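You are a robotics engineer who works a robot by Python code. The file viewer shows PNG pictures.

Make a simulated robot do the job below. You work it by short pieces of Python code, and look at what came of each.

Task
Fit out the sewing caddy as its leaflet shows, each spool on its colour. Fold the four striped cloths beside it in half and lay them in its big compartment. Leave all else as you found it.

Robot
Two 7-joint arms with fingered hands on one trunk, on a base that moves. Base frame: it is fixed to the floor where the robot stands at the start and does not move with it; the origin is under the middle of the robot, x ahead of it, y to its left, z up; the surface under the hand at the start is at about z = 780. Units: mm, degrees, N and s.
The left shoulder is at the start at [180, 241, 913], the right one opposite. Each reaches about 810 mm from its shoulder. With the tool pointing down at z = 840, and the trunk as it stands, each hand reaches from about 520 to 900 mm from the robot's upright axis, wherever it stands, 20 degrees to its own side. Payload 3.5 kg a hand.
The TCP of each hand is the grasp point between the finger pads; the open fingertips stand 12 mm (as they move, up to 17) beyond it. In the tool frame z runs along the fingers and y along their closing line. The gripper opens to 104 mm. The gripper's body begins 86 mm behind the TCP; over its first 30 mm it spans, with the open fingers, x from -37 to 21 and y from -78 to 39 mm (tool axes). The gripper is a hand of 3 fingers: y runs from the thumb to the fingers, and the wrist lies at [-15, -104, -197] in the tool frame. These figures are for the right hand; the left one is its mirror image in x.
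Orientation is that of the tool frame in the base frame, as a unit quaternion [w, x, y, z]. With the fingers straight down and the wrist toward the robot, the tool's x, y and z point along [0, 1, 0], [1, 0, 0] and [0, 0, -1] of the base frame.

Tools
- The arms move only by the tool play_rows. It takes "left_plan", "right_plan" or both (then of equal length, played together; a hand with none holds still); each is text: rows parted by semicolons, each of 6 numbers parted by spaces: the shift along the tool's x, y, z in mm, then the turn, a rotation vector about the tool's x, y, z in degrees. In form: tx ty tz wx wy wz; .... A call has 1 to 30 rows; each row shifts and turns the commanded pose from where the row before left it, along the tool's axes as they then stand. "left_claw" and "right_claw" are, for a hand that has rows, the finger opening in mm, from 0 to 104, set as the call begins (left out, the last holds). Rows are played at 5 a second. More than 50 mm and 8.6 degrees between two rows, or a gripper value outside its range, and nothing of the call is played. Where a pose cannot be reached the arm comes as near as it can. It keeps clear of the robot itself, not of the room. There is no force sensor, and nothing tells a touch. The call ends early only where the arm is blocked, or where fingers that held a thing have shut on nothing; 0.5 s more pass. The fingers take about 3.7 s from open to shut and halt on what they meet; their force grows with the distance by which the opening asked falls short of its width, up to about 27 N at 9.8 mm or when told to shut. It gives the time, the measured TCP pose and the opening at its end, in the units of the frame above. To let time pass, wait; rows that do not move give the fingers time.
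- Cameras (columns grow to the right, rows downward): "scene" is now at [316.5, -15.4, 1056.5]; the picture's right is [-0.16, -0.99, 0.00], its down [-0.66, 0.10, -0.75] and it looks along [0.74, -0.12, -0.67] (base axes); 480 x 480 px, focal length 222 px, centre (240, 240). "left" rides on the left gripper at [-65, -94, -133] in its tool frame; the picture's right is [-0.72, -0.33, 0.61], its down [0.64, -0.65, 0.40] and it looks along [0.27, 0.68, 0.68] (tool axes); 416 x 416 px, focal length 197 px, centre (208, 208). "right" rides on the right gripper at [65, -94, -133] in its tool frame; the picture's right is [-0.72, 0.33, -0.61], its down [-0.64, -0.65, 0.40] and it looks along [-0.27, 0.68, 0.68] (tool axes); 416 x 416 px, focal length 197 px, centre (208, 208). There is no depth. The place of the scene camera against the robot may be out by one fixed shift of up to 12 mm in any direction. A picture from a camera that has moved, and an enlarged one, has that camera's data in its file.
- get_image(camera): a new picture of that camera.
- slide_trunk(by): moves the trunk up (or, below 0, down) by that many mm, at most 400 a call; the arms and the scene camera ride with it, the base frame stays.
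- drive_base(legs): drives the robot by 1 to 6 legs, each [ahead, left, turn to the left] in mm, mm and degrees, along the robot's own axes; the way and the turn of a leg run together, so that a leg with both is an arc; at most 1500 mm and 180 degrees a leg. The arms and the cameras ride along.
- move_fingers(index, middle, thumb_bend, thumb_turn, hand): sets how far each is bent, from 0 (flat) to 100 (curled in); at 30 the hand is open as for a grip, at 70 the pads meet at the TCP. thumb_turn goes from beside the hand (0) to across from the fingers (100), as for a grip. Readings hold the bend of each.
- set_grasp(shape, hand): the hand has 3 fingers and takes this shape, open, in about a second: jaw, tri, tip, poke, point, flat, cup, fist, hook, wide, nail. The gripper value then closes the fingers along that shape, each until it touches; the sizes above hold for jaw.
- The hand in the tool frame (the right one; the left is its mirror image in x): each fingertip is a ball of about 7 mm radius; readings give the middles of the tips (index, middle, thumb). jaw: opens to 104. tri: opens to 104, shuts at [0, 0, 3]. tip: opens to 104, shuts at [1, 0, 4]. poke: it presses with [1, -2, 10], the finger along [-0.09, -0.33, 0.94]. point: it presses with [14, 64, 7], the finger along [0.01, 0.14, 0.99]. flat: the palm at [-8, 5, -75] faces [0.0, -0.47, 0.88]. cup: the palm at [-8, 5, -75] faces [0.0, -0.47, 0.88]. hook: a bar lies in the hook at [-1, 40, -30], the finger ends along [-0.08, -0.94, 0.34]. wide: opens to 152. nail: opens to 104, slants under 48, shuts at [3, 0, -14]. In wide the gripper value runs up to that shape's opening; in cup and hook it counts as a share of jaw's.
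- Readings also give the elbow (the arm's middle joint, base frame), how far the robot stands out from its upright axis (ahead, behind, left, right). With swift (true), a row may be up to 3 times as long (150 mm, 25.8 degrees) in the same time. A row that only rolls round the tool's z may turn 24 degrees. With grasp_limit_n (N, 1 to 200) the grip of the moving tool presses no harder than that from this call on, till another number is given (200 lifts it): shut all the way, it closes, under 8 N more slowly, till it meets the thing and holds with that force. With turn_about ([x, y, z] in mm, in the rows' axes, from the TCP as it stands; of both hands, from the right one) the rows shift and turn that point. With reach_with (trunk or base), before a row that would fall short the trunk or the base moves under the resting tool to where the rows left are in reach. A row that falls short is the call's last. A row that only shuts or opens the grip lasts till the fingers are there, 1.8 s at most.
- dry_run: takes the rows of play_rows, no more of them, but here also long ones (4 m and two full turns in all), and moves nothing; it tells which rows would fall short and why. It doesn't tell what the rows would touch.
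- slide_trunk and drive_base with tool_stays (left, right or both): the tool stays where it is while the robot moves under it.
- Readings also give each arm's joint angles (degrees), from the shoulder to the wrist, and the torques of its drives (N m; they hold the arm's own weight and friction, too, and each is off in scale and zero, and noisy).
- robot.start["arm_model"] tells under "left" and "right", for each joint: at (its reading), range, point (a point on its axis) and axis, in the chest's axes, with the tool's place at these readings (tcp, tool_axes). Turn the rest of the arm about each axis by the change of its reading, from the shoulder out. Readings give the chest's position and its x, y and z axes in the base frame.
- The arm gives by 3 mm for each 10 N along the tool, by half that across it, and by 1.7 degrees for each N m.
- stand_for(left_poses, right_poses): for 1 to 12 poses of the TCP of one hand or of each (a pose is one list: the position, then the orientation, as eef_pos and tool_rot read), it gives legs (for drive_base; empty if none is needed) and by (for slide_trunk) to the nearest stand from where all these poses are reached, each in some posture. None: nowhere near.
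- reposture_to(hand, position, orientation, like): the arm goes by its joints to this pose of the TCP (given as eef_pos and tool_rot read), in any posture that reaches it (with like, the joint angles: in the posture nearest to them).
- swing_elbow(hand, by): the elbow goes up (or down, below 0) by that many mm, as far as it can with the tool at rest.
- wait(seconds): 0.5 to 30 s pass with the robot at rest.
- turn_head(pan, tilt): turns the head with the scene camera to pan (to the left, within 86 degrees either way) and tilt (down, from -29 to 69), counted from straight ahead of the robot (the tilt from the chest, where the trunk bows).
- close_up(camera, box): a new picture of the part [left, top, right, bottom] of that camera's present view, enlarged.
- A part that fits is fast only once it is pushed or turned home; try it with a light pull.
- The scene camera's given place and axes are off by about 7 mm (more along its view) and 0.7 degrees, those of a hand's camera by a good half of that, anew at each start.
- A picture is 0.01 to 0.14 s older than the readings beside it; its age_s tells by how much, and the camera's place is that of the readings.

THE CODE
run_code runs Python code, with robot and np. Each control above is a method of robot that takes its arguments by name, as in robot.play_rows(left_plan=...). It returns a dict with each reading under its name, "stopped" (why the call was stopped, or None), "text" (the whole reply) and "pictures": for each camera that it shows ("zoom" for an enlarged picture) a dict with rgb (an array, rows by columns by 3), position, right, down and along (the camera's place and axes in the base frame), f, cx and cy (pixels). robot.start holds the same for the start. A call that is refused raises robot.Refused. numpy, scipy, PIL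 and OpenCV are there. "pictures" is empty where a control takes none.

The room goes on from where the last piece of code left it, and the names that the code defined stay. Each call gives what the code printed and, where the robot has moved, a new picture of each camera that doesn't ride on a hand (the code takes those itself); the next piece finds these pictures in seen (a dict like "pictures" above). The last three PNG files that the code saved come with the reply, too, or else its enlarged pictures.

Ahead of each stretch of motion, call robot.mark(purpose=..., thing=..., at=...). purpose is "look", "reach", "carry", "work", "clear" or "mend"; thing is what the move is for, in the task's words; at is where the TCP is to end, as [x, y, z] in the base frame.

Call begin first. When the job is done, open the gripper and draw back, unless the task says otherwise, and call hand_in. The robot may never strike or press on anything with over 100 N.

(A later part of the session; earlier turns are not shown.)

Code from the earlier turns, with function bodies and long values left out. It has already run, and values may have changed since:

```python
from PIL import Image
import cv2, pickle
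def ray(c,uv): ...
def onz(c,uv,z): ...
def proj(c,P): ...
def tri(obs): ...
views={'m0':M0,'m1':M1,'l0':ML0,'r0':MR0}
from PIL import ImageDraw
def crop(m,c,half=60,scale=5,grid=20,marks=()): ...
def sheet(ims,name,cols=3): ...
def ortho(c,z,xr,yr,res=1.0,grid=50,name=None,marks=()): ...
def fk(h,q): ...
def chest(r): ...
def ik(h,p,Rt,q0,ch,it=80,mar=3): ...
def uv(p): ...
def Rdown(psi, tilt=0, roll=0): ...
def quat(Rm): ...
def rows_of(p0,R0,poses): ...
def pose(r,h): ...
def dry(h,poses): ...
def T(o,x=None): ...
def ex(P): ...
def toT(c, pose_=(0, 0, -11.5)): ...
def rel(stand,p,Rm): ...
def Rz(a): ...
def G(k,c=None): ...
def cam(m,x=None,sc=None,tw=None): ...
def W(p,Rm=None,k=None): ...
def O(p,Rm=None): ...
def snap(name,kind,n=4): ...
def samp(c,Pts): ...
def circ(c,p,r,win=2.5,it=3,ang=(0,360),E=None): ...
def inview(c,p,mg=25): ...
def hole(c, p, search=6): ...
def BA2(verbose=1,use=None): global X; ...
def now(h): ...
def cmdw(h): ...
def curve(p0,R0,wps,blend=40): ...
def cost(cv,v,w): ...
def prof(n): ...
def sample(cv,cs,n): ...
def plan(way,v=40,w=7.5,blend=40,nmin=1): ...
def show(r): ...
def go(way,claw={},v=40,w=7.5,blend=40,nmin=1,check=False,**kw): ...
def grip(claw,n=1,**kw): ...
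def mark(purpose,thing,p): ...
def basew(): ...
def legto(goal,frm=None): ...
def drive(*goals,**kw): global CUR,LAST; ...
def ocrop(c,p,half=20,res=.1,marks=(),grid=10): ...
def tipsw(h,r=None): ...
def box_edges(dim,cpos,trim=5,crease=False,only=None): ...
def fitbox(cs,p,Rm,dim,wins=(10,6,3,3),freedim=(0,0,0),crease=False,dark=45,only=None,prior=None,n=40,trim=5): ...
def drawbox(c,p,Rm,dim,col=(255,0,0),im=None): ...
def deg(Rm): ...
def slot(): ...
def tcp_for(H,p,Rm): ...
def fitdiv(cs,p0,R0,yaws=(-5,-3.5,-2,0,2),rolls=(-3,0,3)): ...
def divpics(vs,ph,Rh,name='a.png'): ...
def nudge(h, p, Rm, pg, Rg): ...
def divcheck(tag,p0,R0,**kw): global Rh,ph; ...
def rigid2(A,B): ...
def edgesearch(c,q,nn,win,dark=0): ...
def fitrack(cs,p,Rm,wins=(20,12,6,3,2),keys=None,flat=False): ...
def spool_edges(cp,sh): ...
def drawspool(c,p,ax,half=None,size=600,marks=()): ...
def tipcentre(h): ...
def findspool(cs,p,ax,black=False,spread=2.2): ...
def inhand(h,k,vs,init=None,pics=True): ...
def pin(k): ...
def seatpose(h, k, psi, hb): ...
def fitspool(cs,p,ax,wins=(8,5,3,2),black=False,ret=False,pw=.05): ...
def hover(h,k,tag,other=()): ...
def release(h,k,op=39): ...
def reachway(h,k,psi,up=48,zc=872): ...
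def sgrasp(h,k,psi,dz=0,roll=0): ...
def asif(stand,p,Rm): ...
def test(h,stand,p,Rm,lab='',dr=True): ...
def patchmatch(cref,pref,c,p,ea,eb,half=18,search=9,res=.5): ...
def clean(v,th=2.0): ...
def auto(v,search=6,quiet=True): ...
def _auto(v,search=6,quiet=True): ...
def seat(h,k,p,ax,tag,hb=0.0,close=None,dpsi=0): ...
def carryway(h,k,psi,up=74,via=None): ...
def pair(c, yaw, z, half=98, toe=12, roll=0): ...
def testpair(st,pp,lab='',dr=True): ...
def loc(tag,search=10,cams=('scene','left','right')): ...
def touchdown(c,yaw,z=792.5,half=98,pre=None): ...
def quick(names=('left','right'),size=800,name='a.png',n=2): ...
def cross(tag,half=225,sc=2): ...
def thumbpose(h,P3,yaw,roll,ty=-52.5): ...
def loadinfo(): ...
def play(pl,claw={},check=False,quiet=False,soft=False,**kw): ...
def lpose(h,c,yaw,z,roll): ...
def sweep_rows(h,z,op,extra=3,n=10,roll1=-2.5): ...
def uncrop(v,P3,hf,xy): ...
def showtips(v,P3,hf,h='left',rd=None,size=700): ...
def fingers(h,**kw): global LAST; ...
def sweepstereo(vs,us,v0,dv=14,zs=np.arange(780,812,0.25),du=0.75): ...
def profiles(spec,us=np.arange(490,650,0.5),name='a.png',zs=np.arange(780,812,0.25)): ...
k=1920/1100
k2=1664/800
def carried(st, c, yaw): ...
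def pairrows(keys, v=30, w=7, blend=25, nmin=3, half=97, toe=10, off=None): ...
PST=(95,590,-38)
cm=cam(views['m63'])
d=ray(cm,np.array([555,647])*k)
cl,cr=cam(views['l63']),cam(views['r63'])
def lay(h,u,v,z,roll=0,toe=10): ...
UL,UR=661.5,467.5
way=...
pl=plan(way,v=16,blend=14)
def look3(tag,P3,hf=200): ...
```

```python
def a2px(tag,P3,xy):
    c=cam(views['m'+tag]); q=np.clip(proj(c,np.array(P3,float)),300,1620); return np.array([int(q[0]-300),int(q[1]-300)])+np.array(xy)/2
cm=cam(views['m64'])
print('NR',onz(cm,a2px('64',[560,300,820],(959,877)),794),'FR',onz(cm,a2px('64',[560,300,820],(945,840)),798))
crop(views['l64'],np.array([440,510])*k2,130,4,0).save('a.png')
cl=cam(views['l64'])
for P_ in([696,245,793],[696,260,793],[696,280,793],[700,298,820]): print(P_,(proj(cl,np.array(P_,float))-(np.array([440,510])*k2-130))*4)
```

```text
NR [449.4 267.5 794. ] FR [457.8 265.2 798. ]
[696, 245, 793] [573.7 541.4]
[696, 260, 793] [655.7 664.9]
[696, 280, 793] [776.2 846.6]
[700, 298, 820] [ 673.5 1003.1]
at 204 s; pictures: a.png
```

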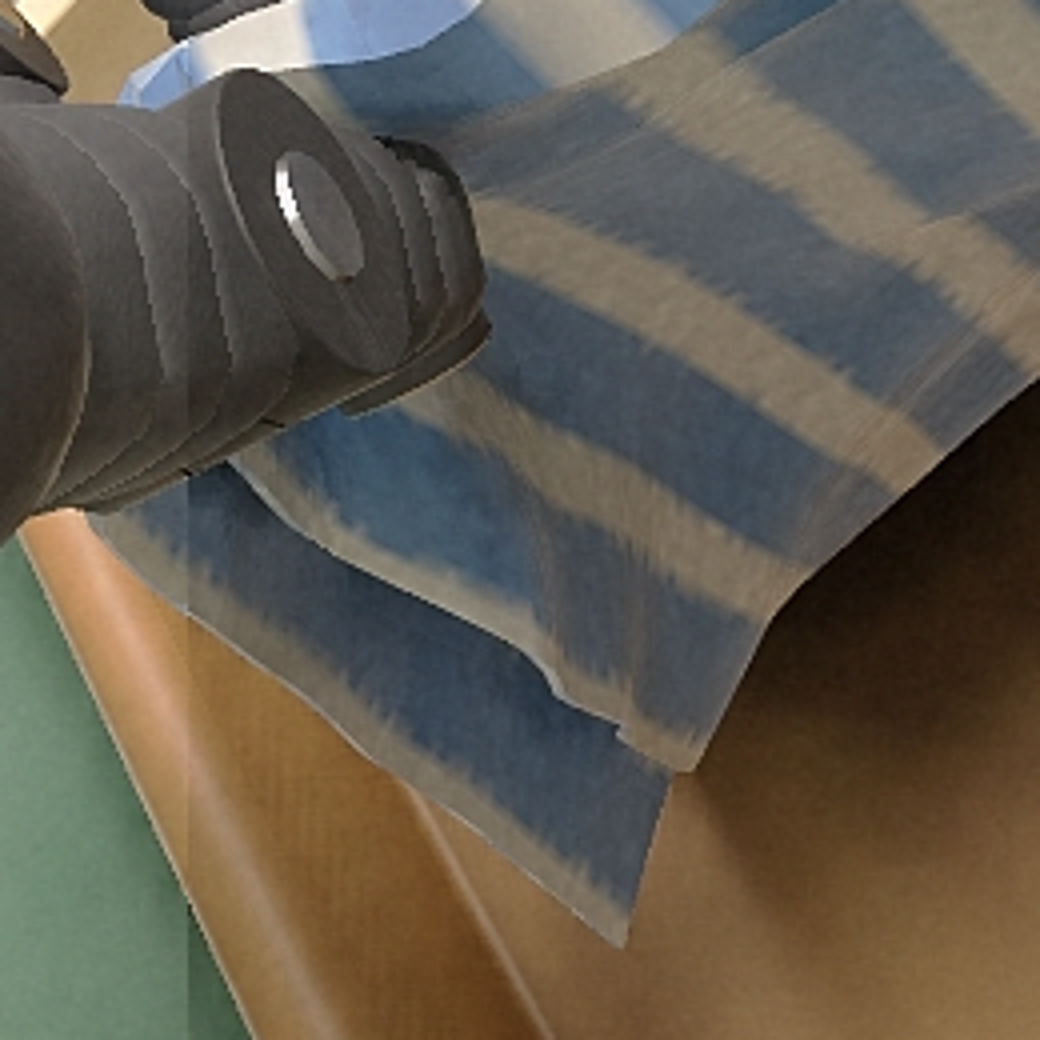

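```python
way={'left':[lay('left',UL,259,884,-5),lay('left',UL,259,870,-5),lay('left',UL,300,852,-14),lay('left',UL,328,832,-20)],
     'right':[lay('right',UR,290,888,-5),lay('right',UR,296,878,-7),lay('right',UR,326,850,-14),lay('right',UR,353,826,-20)]}
mark('carry','blue cloth',[564,340,829])
pl=plan(way,v=13,blend=8)
if play(pl,check=True): play(pl,soft=True)
look3('65',[560,300,820])
```

```text
12 rows: ['right hand would fall short: row 12 (row 12: joint 2, 6 at its end (1 is at the shoulder); short by 5.0 mm and 1.0 degrees; the last pose is in reach with the trunk moved by 100.0 mm; with reach_with the robot looks for a place from which the rows are in reach)']
at 204 s; pictures: scene, a.png, b.png
```

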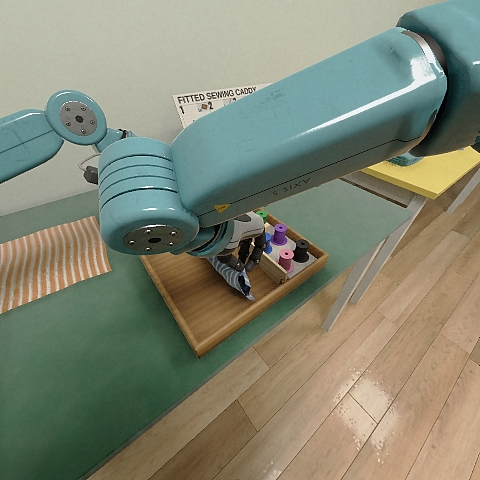

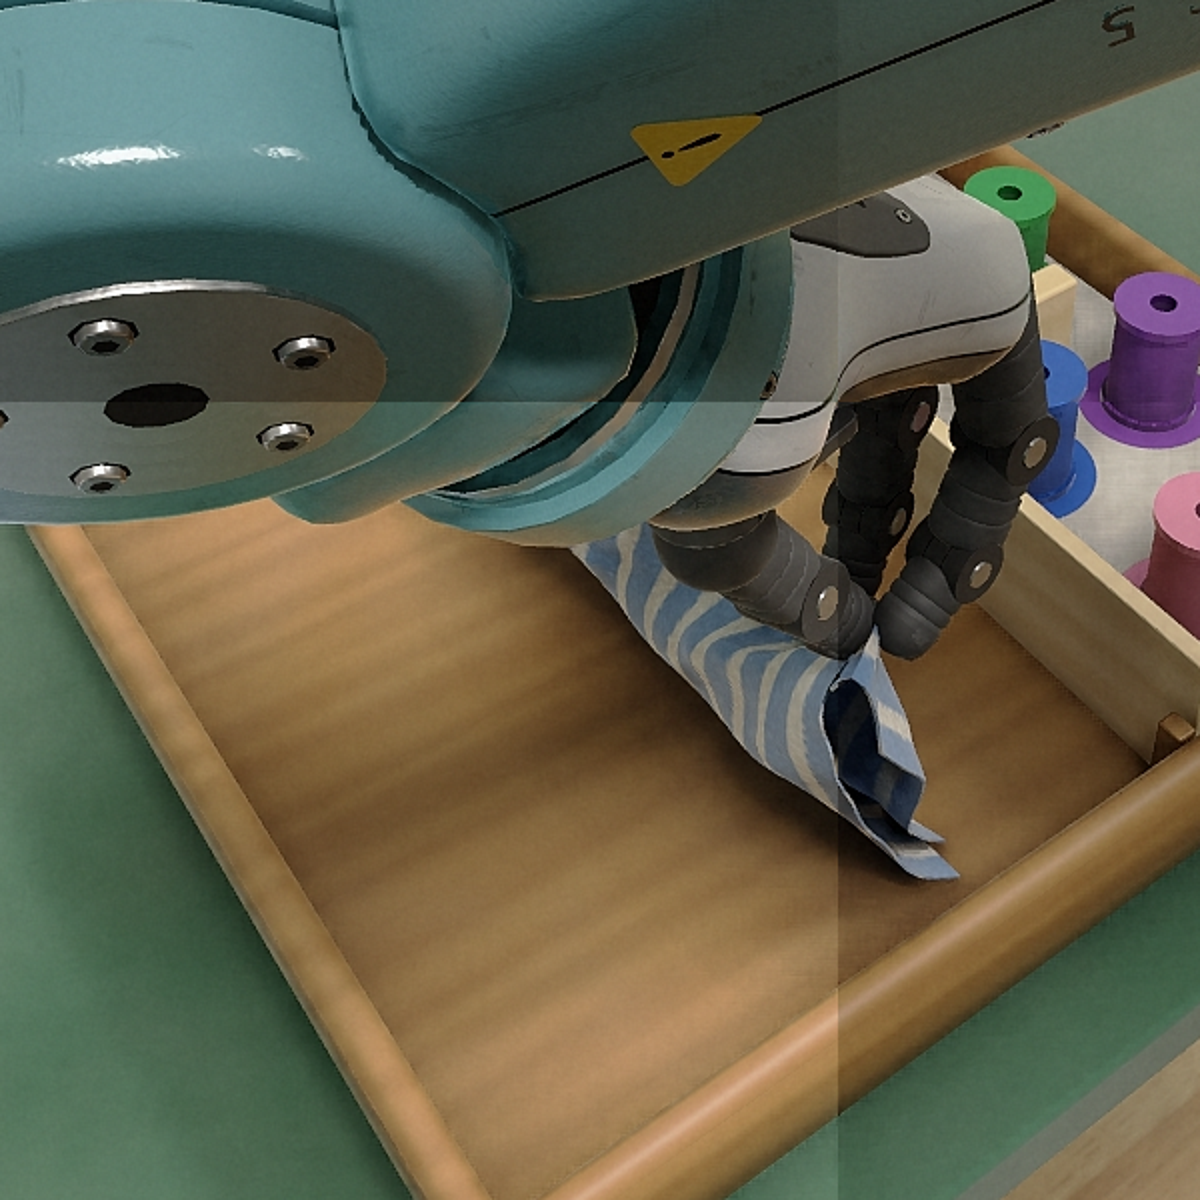

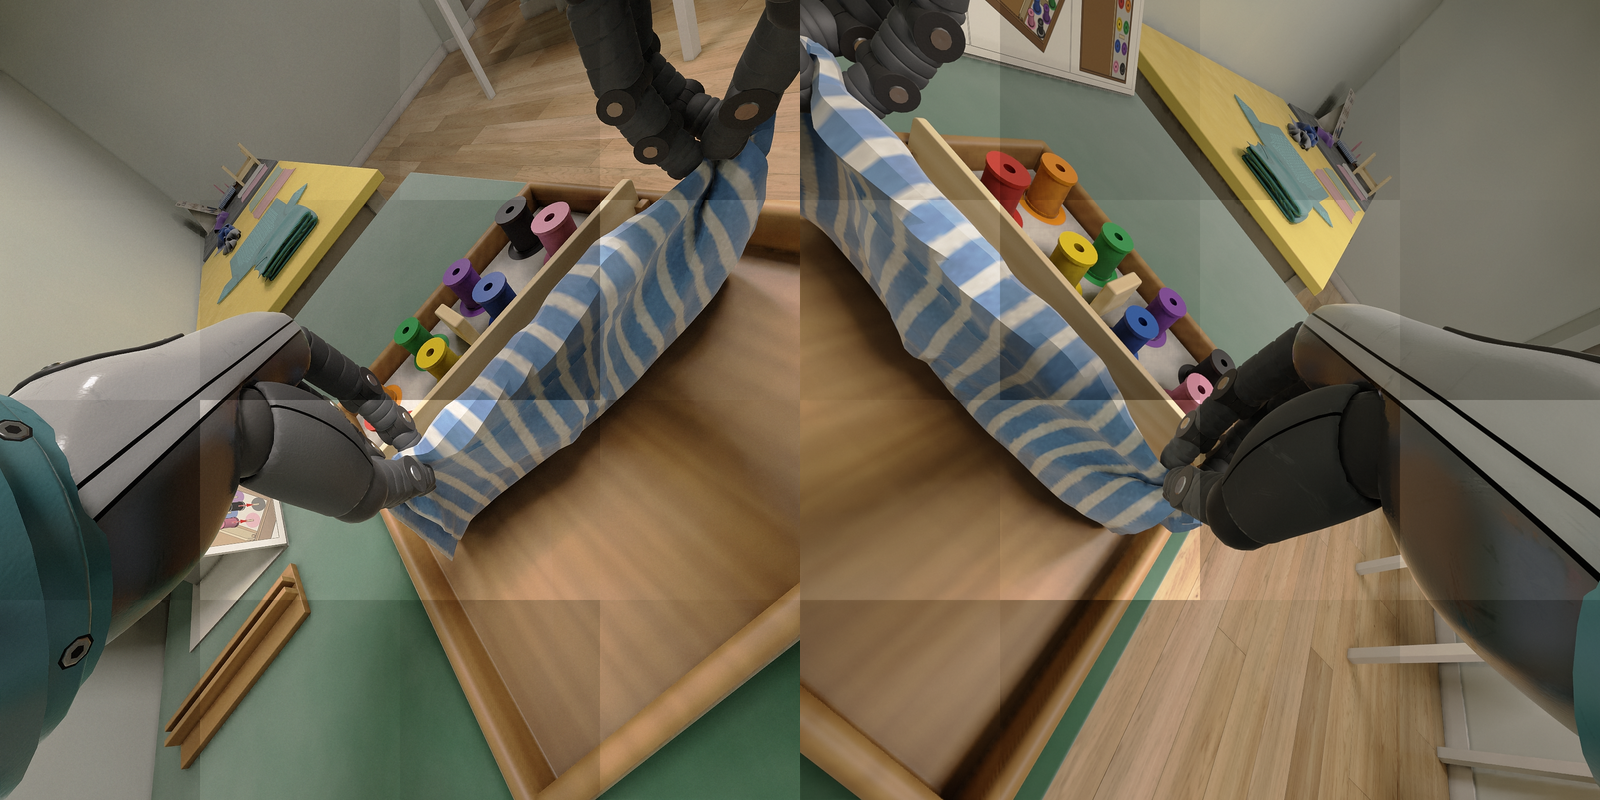

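```python
way={'left':[lay('left',UL,259,884,-5),lay('left',UL,259,870,-5),lay('left',UL,300,852,-14),lay('left',UL,328,832,-20)],
     'right':[lay('right',UR,290,888,-5),lay('right',UR,296,878,-5),lay('right',UR,328,848,-6),lay('right',UR,356,820,-8)]}
ext={'left':way['left']+[lay('left',UL,345,900,-8)],'right':way['right']+[lay('right',UR,358,900,0)]}
pl=plan(way,v=13,blend=8)
if play(plan(ext,v=13,blend=2),check=True):
    play(pl,soft=True)
    look3('65',[560,300,820])
```

```text
17 rows: ['every row is in reach']
t 206.6 stop None
 left [661.6 327.8 832.1] err [ 0.1 -0.2  0.1] [ 0.2 -0.1  0.3] open 0.0 q [87, 54, -72, 101, 98, -39, -28]
 right [467.9 355.7 819.9] err [ 0.4 -0.3 -0.1] [0.1 0.2 0. ] open 4.3 q [116, -16, -102, 97, -103, 115, -29] left joints allow a turn about the tool's z of: [150.0, -10.0] right joints allow a turn about the tool's z of: [40.0, -130.0]
at 207 s; pictures: scene, a.png, b.png
```

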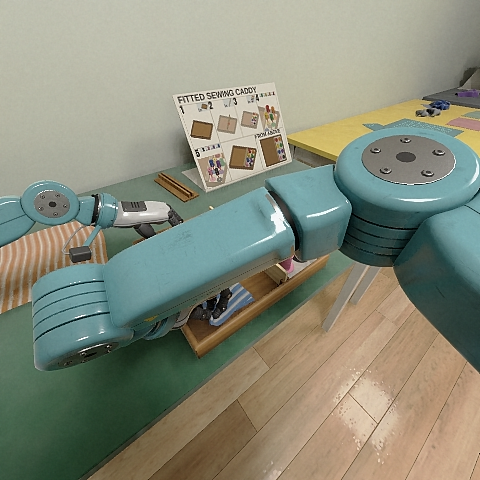

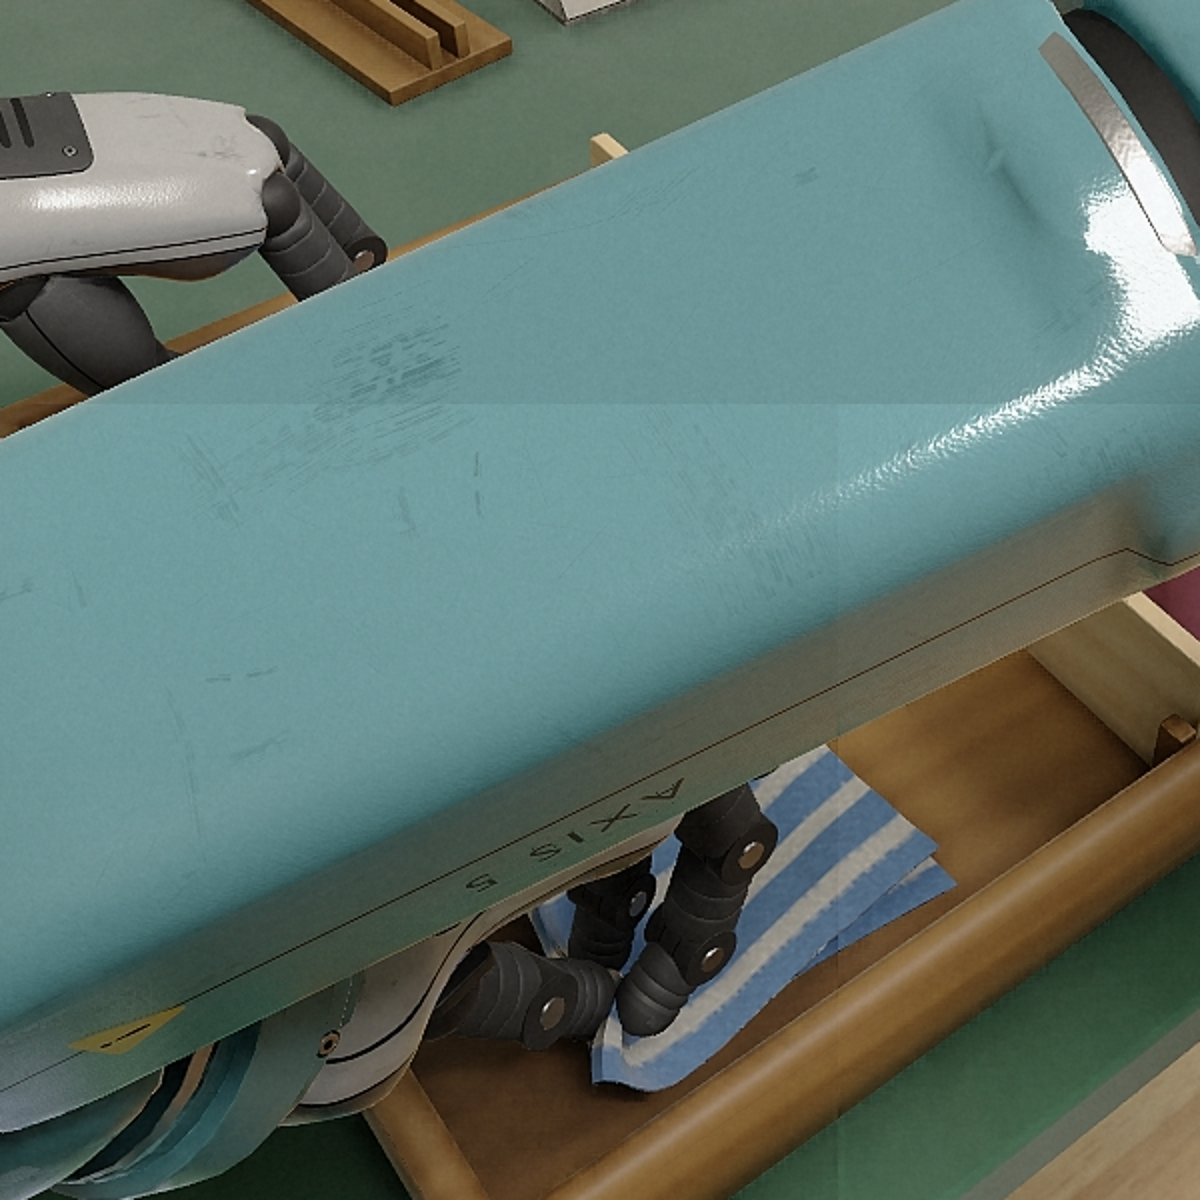

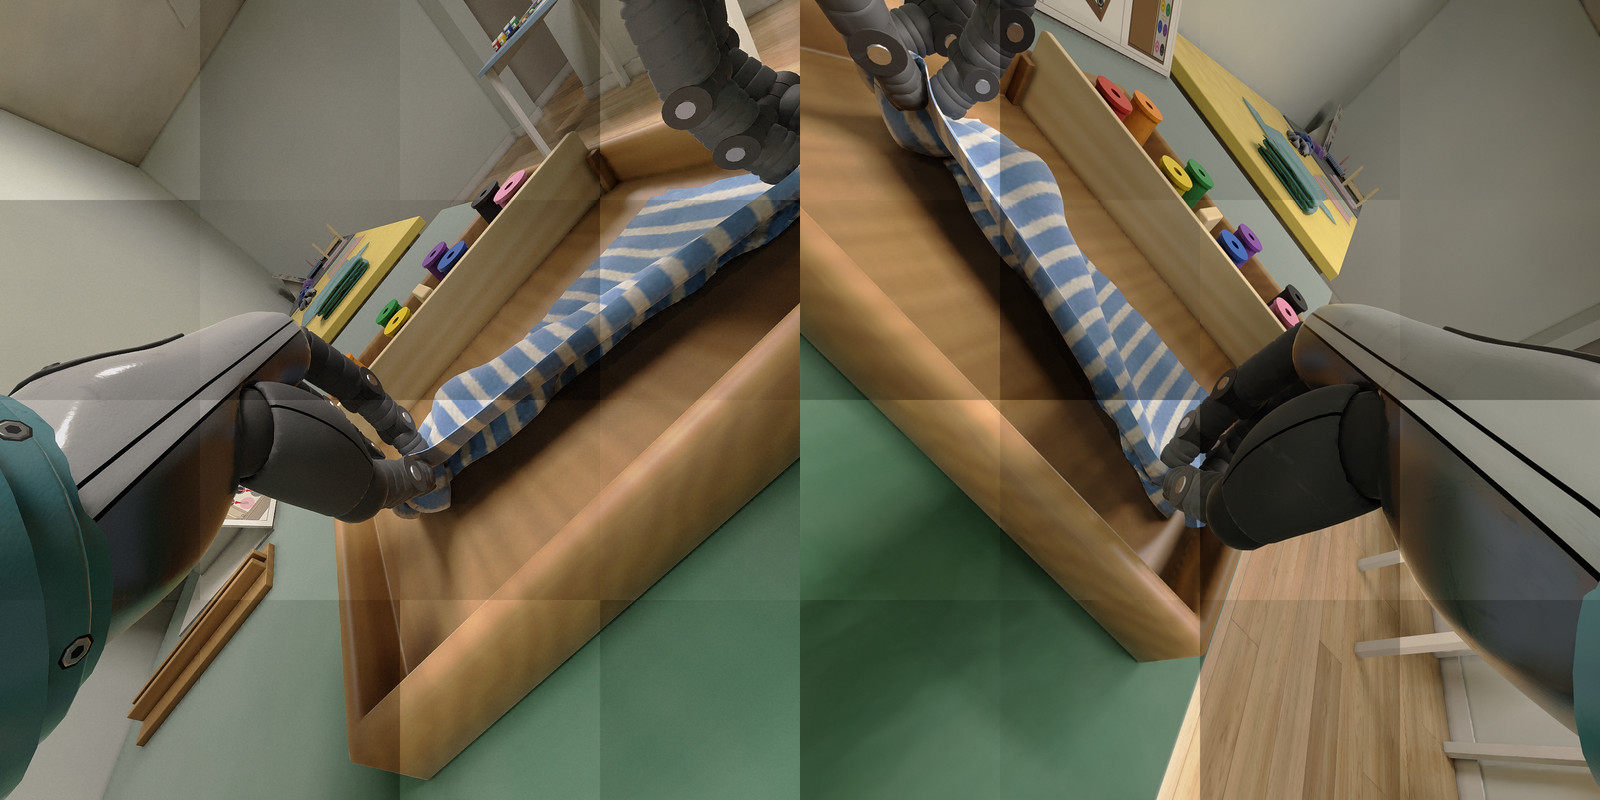

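```python
def overlay(v,box,sc,lines):
    c=cam(views[v]); im=Image.fromarray(views[v]['rgb']).crop(box).resize(((box[2]-box[0])*sc,(box[3]-box[1])*sc),Image.BICUBIC); d=ImageDraw.Draw(im)
    for L,col in lines:
        q=(proj(c,np.array(L,float))-box[:2])*sc; d.line([tuple(x) for x in q],fill=col)
        for x,P_ in zip(q,L): d.text(tuple(x),f'{P_[0]:.0f},{P_[1]:.0f}',fill=col)
    return im
lines=[([[u,vv,794] for u in range(450,701,50)],col) for vv,col in((250,(255,255,0)),(280,(0,255,0)),(310,(255,0,255)),(340,(255,0,0)))]
overlay('r65',(100,50,800,750),2,lines).save('a.png')
overlay('l65',(750,350,1500,1100),2,lines).save('b.png')
```

```text
at 207 s; pictures: a.png, b.png
```

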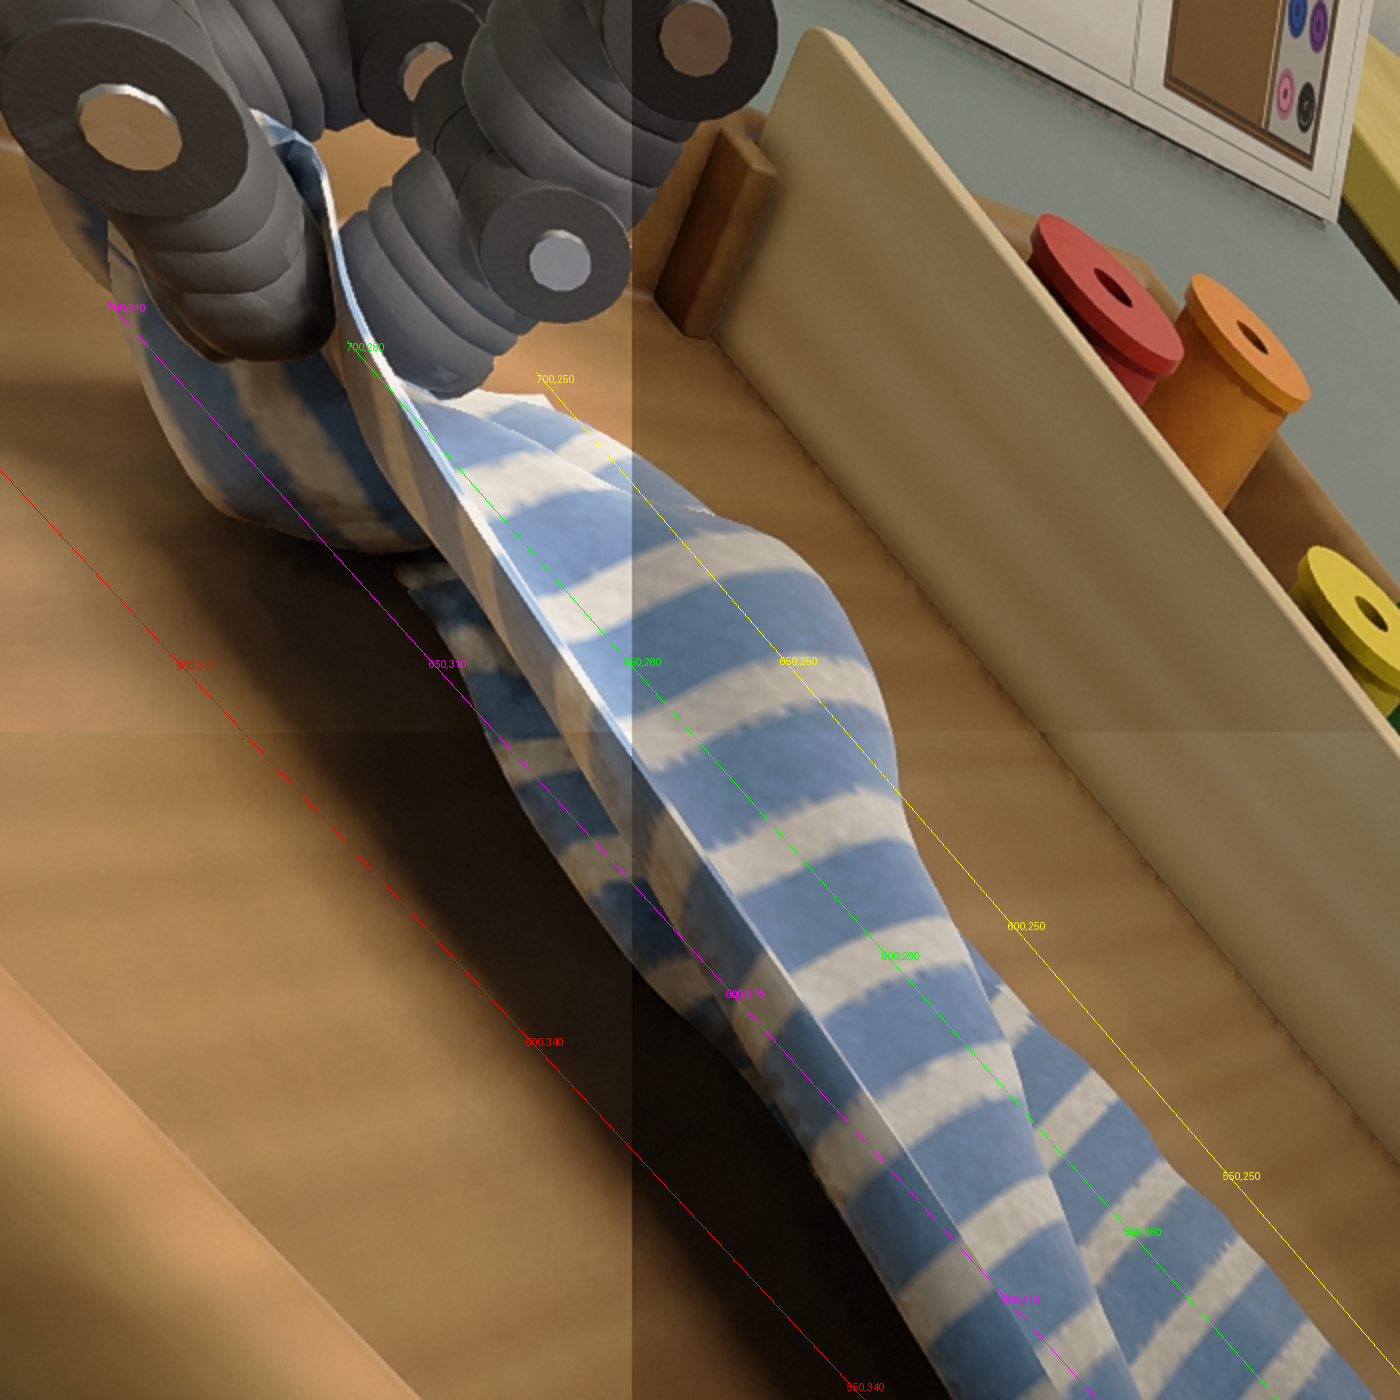

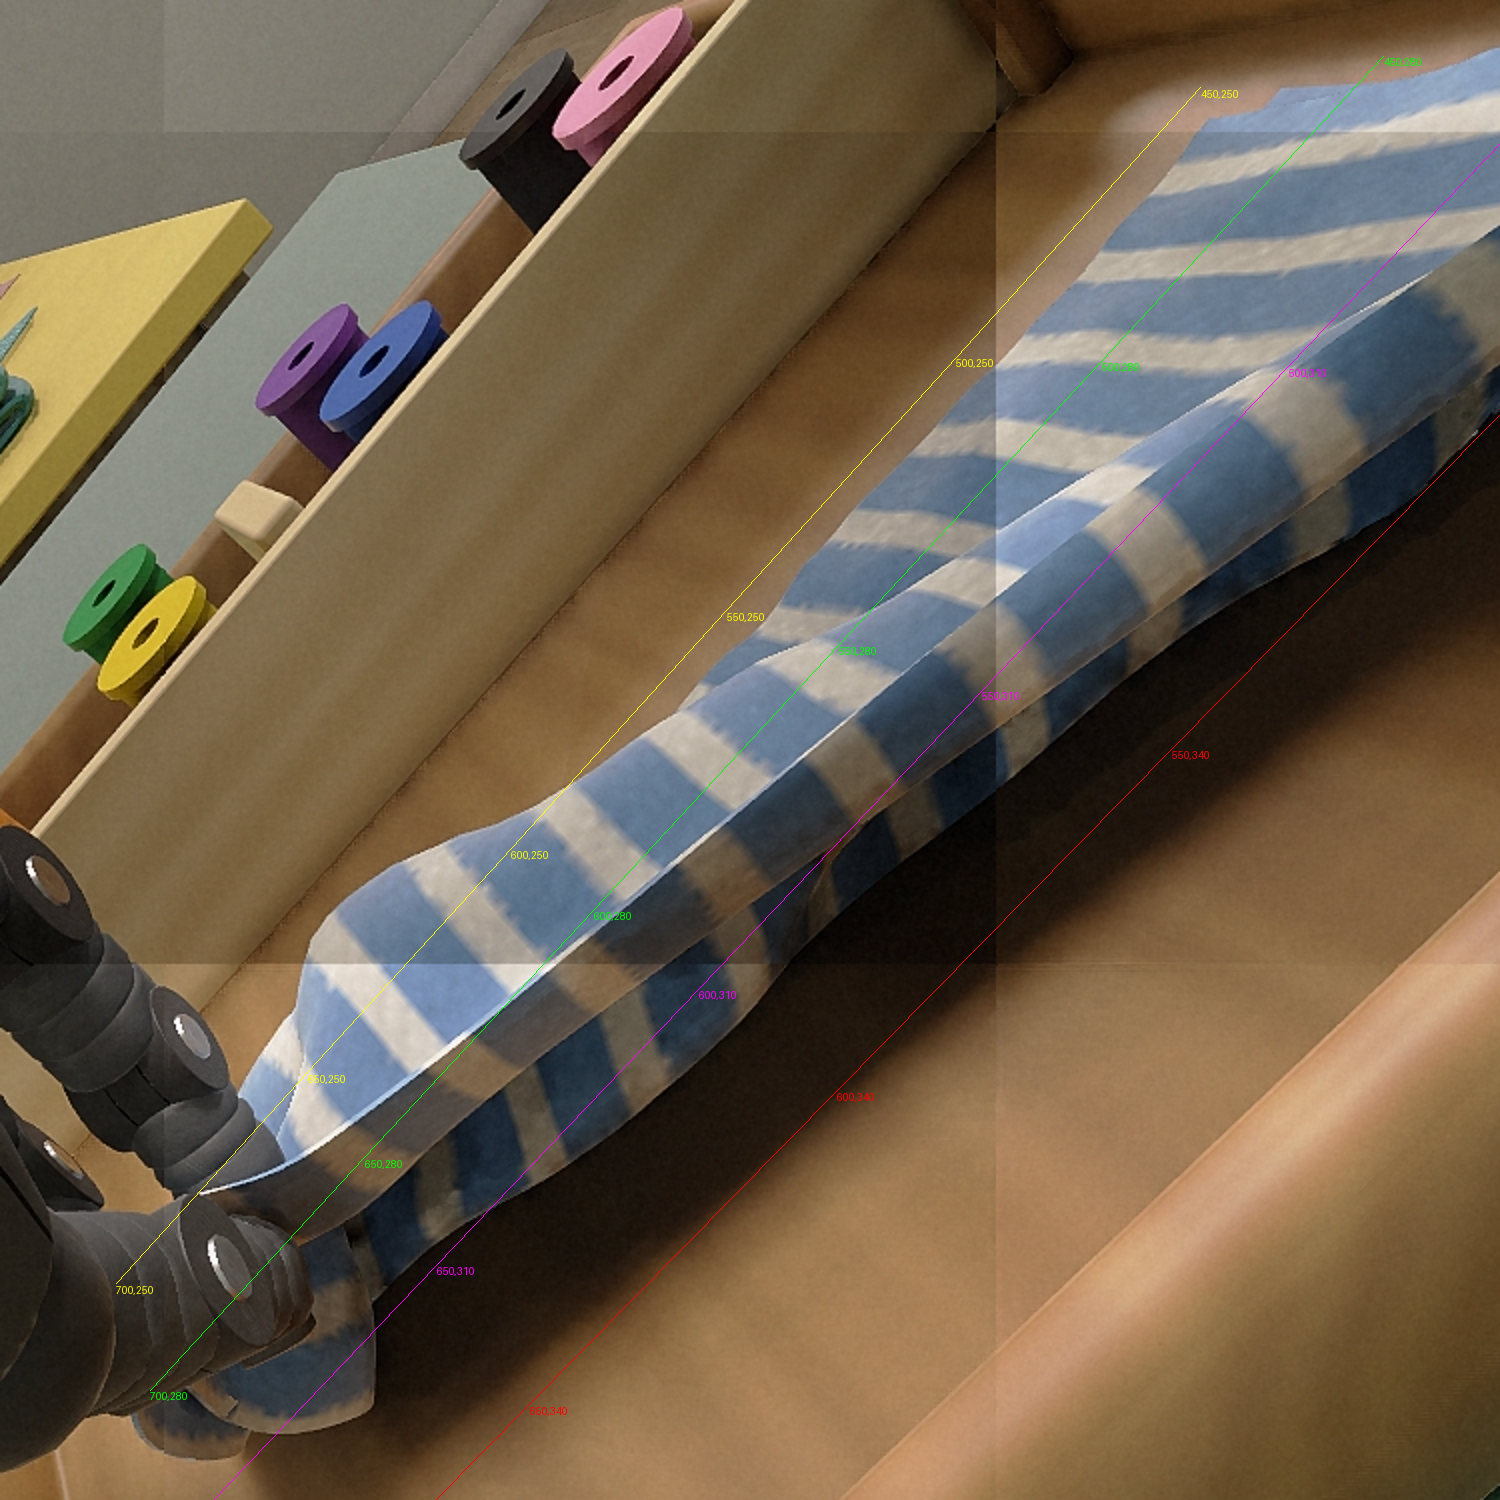

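```python
mark('carry','blue cloth',[564,354,822])
way={'left':[lay('left',UL+1,350,826,-20)],'right':[lay('right',UR,360,816,-8)]}
pl=plan(way,v=8,nmin=3)
if play(pl,check=True):
    play(pl,soft=True)
    look3('66',[560,300,820])
    overlay('r66',(100,50,900,850),2,lines).resize((1300,1300)).save('a.png')
```

```text
4 rows: ['every row is in reach']
t 207.8 stop None
 left [662.6 349.6 825.4] err [ 0.1 -0.4 -0.6] [ 0.3 -0.1  0.3] open 0.0 q [84, 58, -71, 103, 100, -38, -30]
 right [467.6 359.2 815.3] err [ 0.1 -0.8 -0.7] [0.2 0.3 0. ] open 4.3 q [115, -16, -103, 97, -103, 115, -29] left joints allow a turn about the tool's z of: [160.0, -10.0] right joints allow a turn about the tool's z of: [30.0, -130.0]
at 208 s; pictures: scene, b.png, a.png
```

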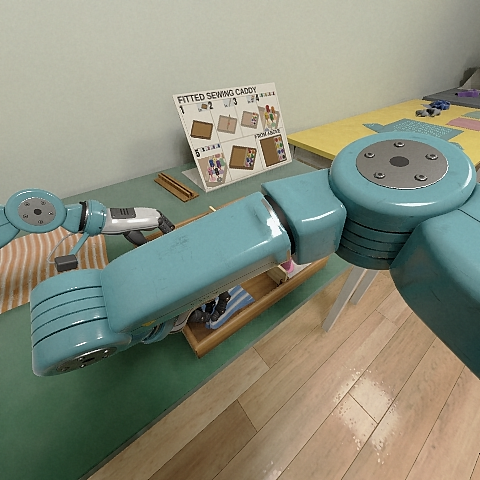

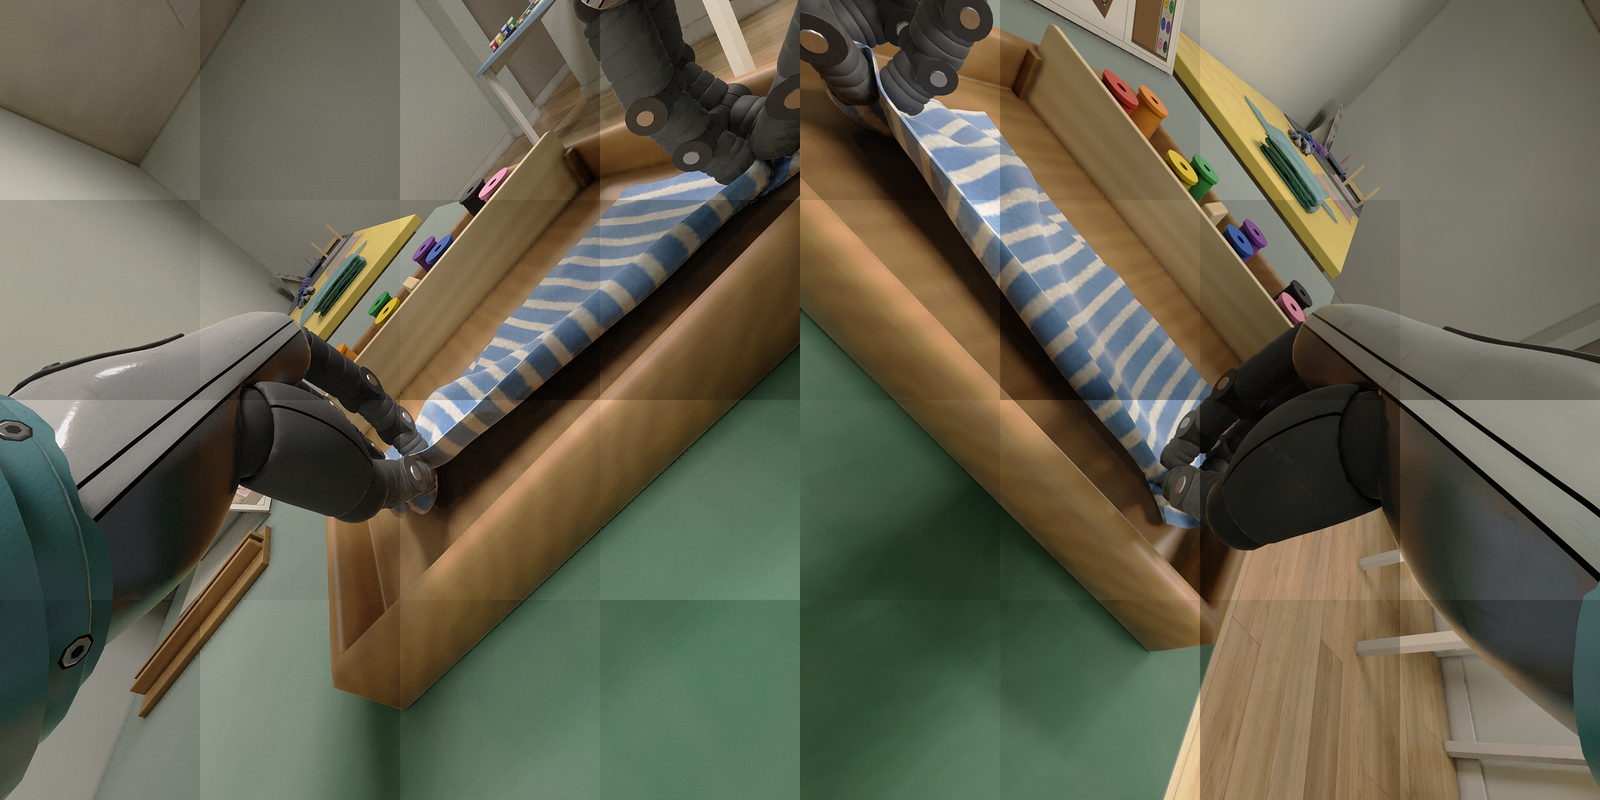

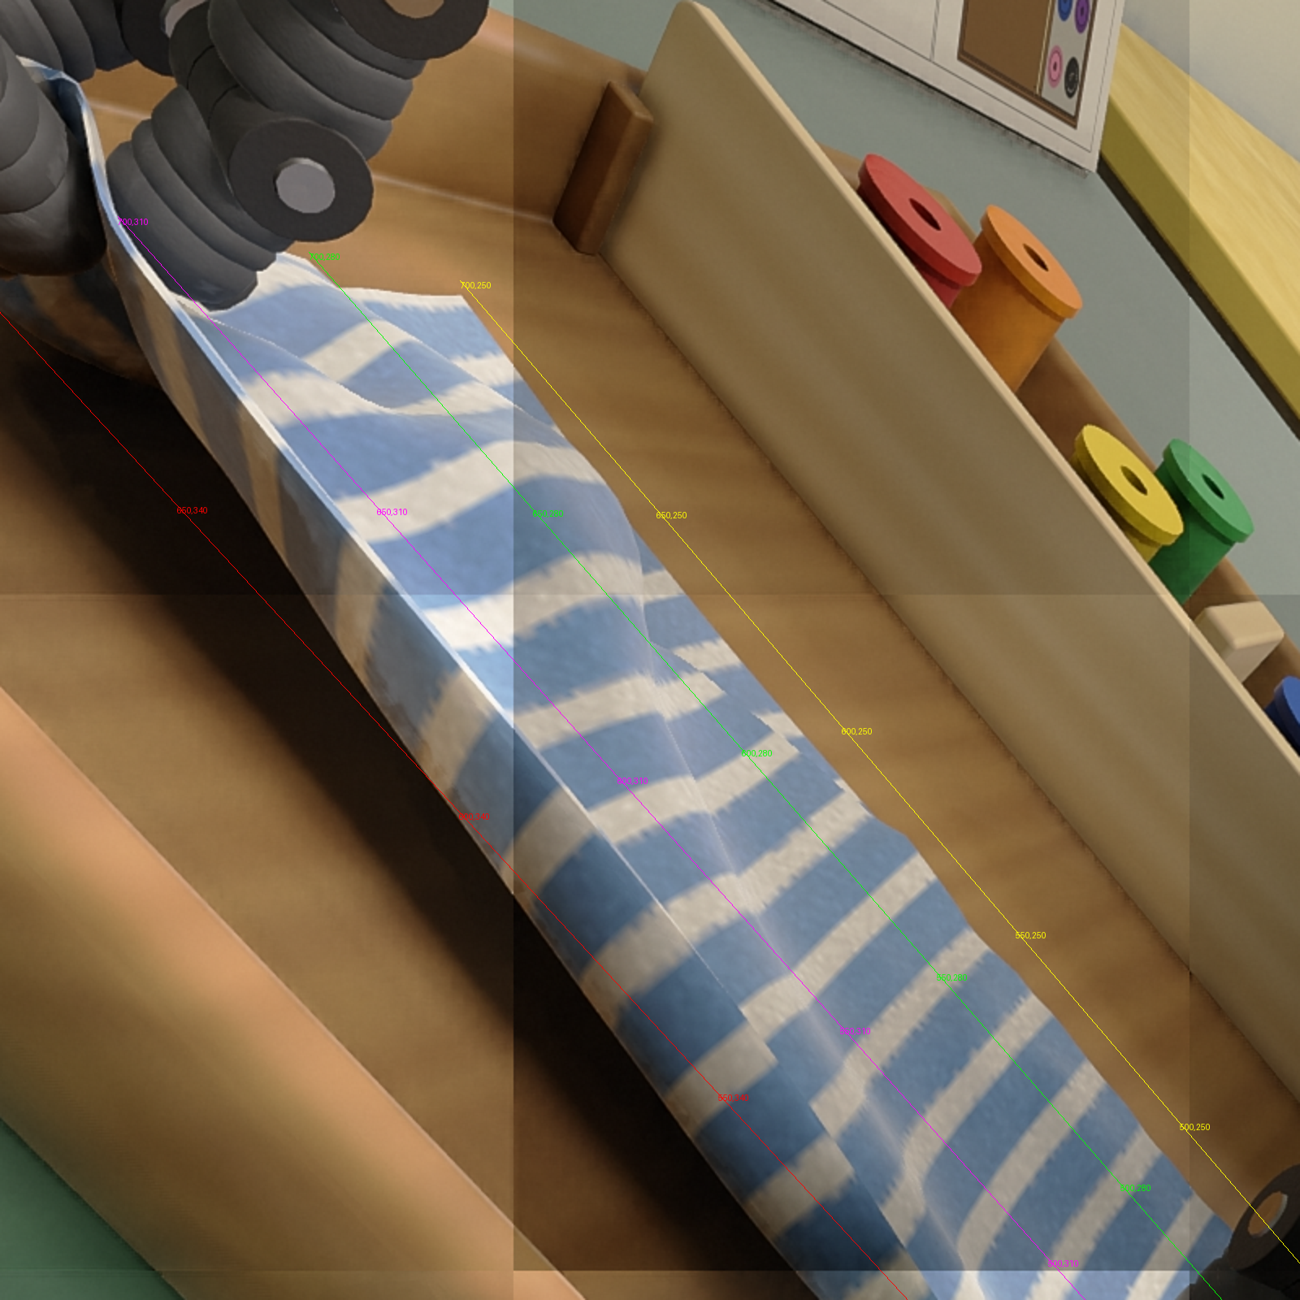

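```python
mark('clear','blue cloth',[564,350,890])
pl=plan({'left':[lay('left',UL+1,358,845,-18),lay('left',UL+5,345,880,0)],'right':[lay('right',UR,361,835,-6),lay('right',UR+10,335,900,0)]},v=14,w=4,blend=12)
for h in pl: pl[h]=[cmdw(h)]*3+[(cmdw(h)[0]+[0,0,2],cmdw(h)[1])]+pl[h]
if play(pl,check=True):
    play(pl,{'left':50,'right':40},soft=True)
    look3('67',[560,300,820])
    sheet([ortho(cam(views[v]),797,(410,750),(180,430),0.5,grid=50) for v in('m67','l67','r67')],'a.png',3)
```

```text
12 rows: ['every row is in reach']
t 211.6 stop None
 left [666.4 343.5 880.2] err [-0.1 -1.5  0.2] [0.2 0.1 0.1] open 50.5 q [103, 46, -76, 92, 98, -65, -17]
 right [477.6 334.3 899.5] err [ 0.1 -0.7 -0.5] [-0.1 -0.  -0.1] open 40.6 q [127, -7, -95, 98, -93, 111, -38] left joints allow a turn about the tool's z of: [80.0, -200.0] right joints allow a turn about the tool's z of: [260.0, -120.0]
at 212 s; pictures: scene, b.png, a.png
```

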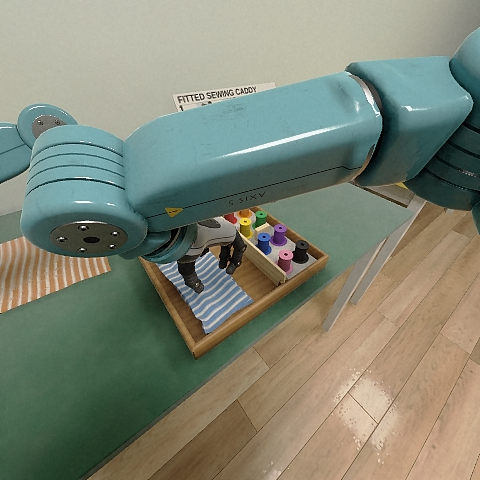

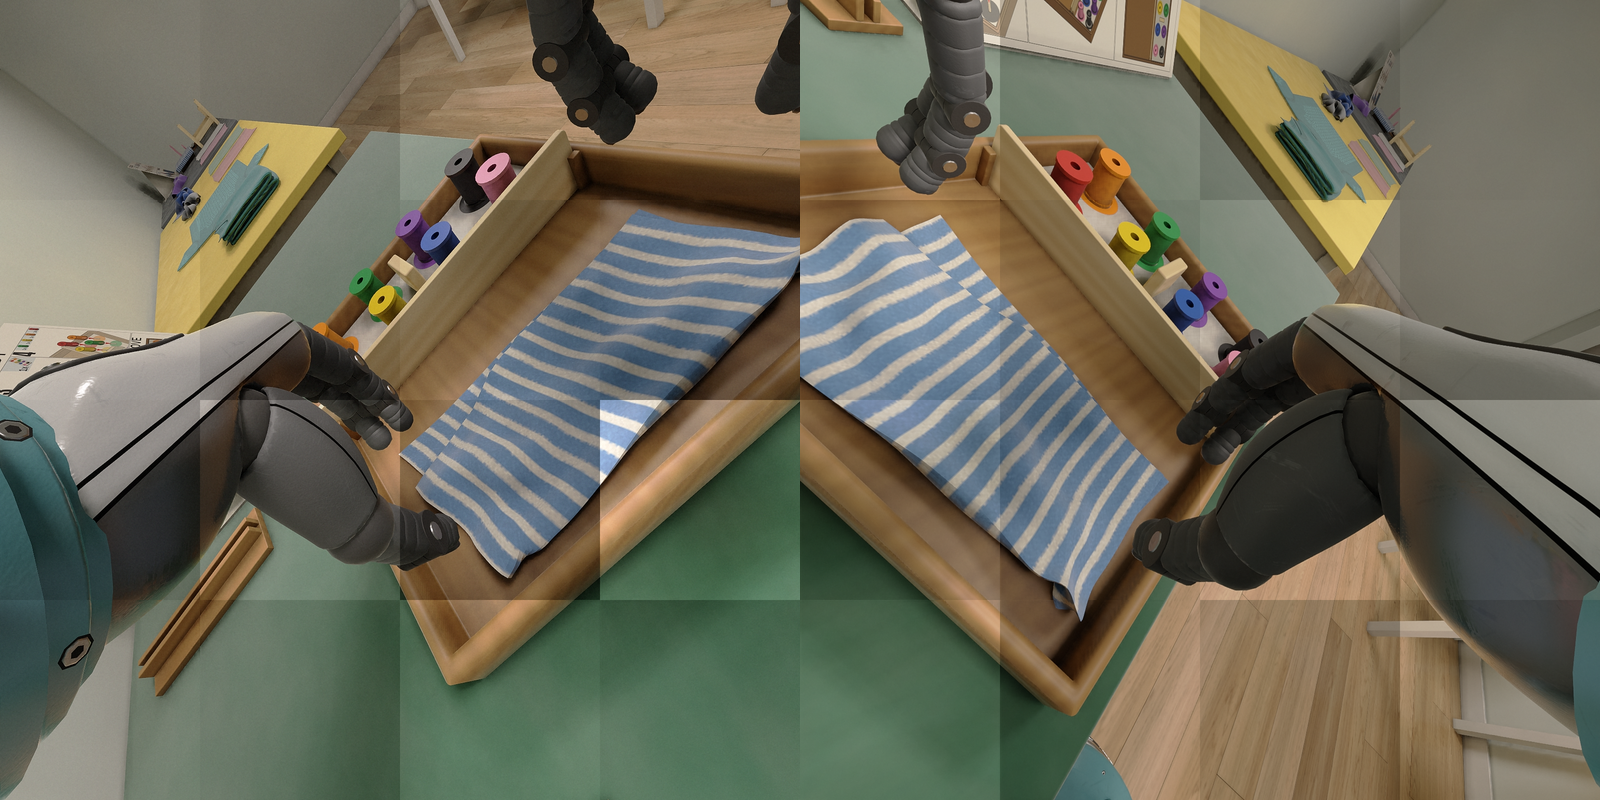

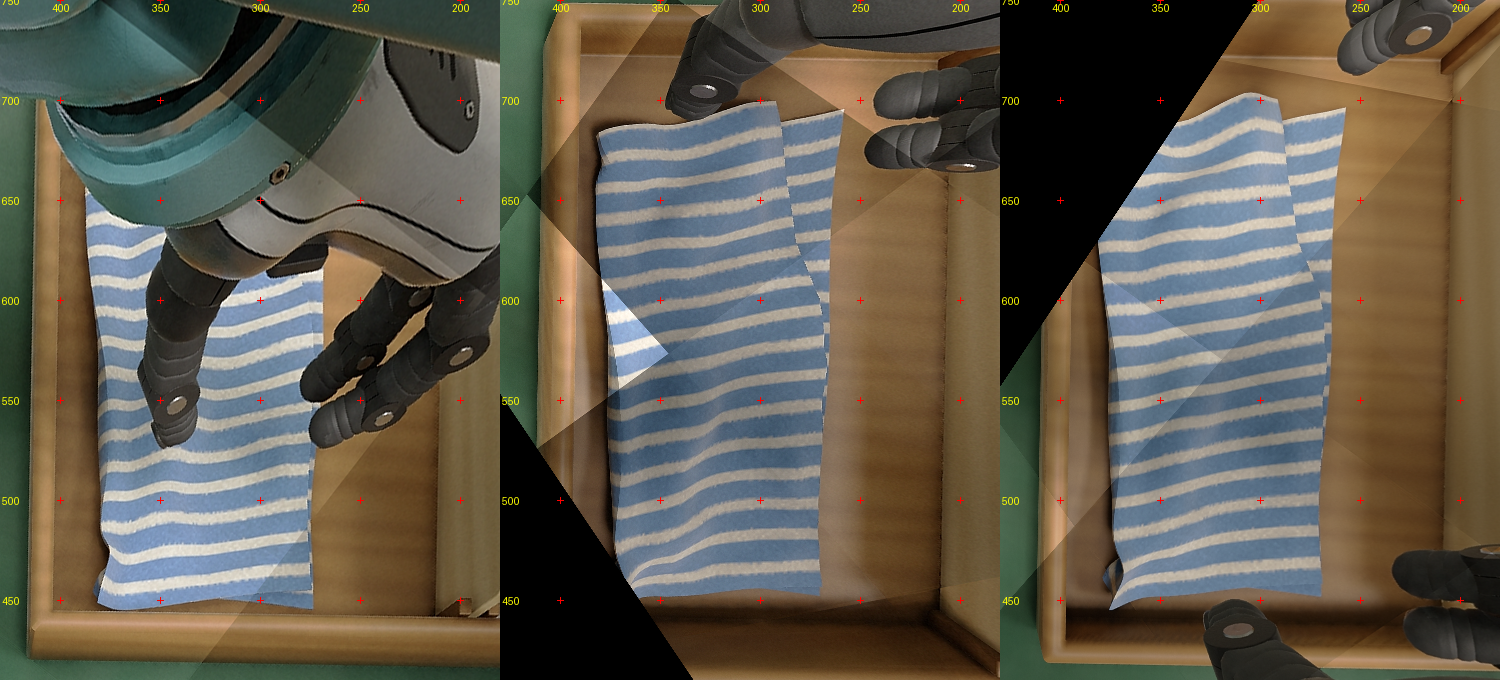

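```python
def sweepstereo2(vs,ts,s0,axis,ds=9,zs=np.arange(785,835,0.25),dt=0.75):
    cs=[cam(views[v]) for v in vs]; C=[]
    ims_=[cv2.GaussianBlur((c['rgb'][...,0].astype(np.float32)+1)/(c['rgb'].astype(np.float32).sum(-1)+3) if CH==0 else (c['rgb'][...,CH].astype(np.float32)+1)/(c['rgb'].astype(np.float32).sum(-1)+3),(0,0),1.0) for c in cs]
    for t in ts:
        tt,ss=np.meshgrid(np.linspace(t-dt,t+dt,3),np.linspace(s0-ds,s0+ds,50),indexing='ij')
        Gp=np.stack([np.stack(([tt,ss] if axis==0 else [ss,tt])+[np.full_like(tt,z)],-1).reshape(-1,3) for z in zs]); ps=[]
        for c,im in zip(cs,ims_):
            q=proj(c,Gp).astype(np.float32)-0.5; p=cv2.remap(im,q[...,0],q[...,1],cv2.INTER_LINEAR); p=p-p.mean(1,keepdims=True); ps.append(p/(np.linalg.norm(p,axis=1,keepdims=True)+1e-9))
        C.append(np.mean([(ps[i]*ps[j]).sum(1) for i in range(len(ps)) for j in range(i)],0))
    return np.array(C),zs
CH=0
def profiles2(spec,ts,axis,zs,name='a.png'):
    ims=[]
    for vs,s0 in spec:
        C,zs=sweepstereo2(vs,ts,s0,axis,zs=zs)
        A=np.clip((C.T[::-1]-0.5)*2,0,1)**4*255
        im=Image.fromarray(A.astype(np.uint8)).resize((len(ts)*4,len(zs)*2),Image.BICUBIC).convert('RGB'); d=ImageDraw.Draw(im)
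        for u in range(int(ts[0]),int(ts[-1]),10): d.line([(u-ts[0])*8,0,(u-ts[0])*8,6],fill=(255,255,0)); d.text(((u-ts[0])*8+2,6),str(u),fill=(255,255,0))
        for z in range(int(zs[0])+5,int(zs[-1]),5): d.text((2,(zs[-1]-z)*8-5),str(z),fill=(255,255,0))
        d.text((300,20),str(s0),fill=(0,255,0)); ims.append(im)
    sheet(ims,name,1)
profiles2([(('l67','r67'),u) for u in(675,620,560,490)],np.arange(250,400,0.5),1,np.arange(785,828,0.25))
```

```text
at 212 s; pictures: a.png
```

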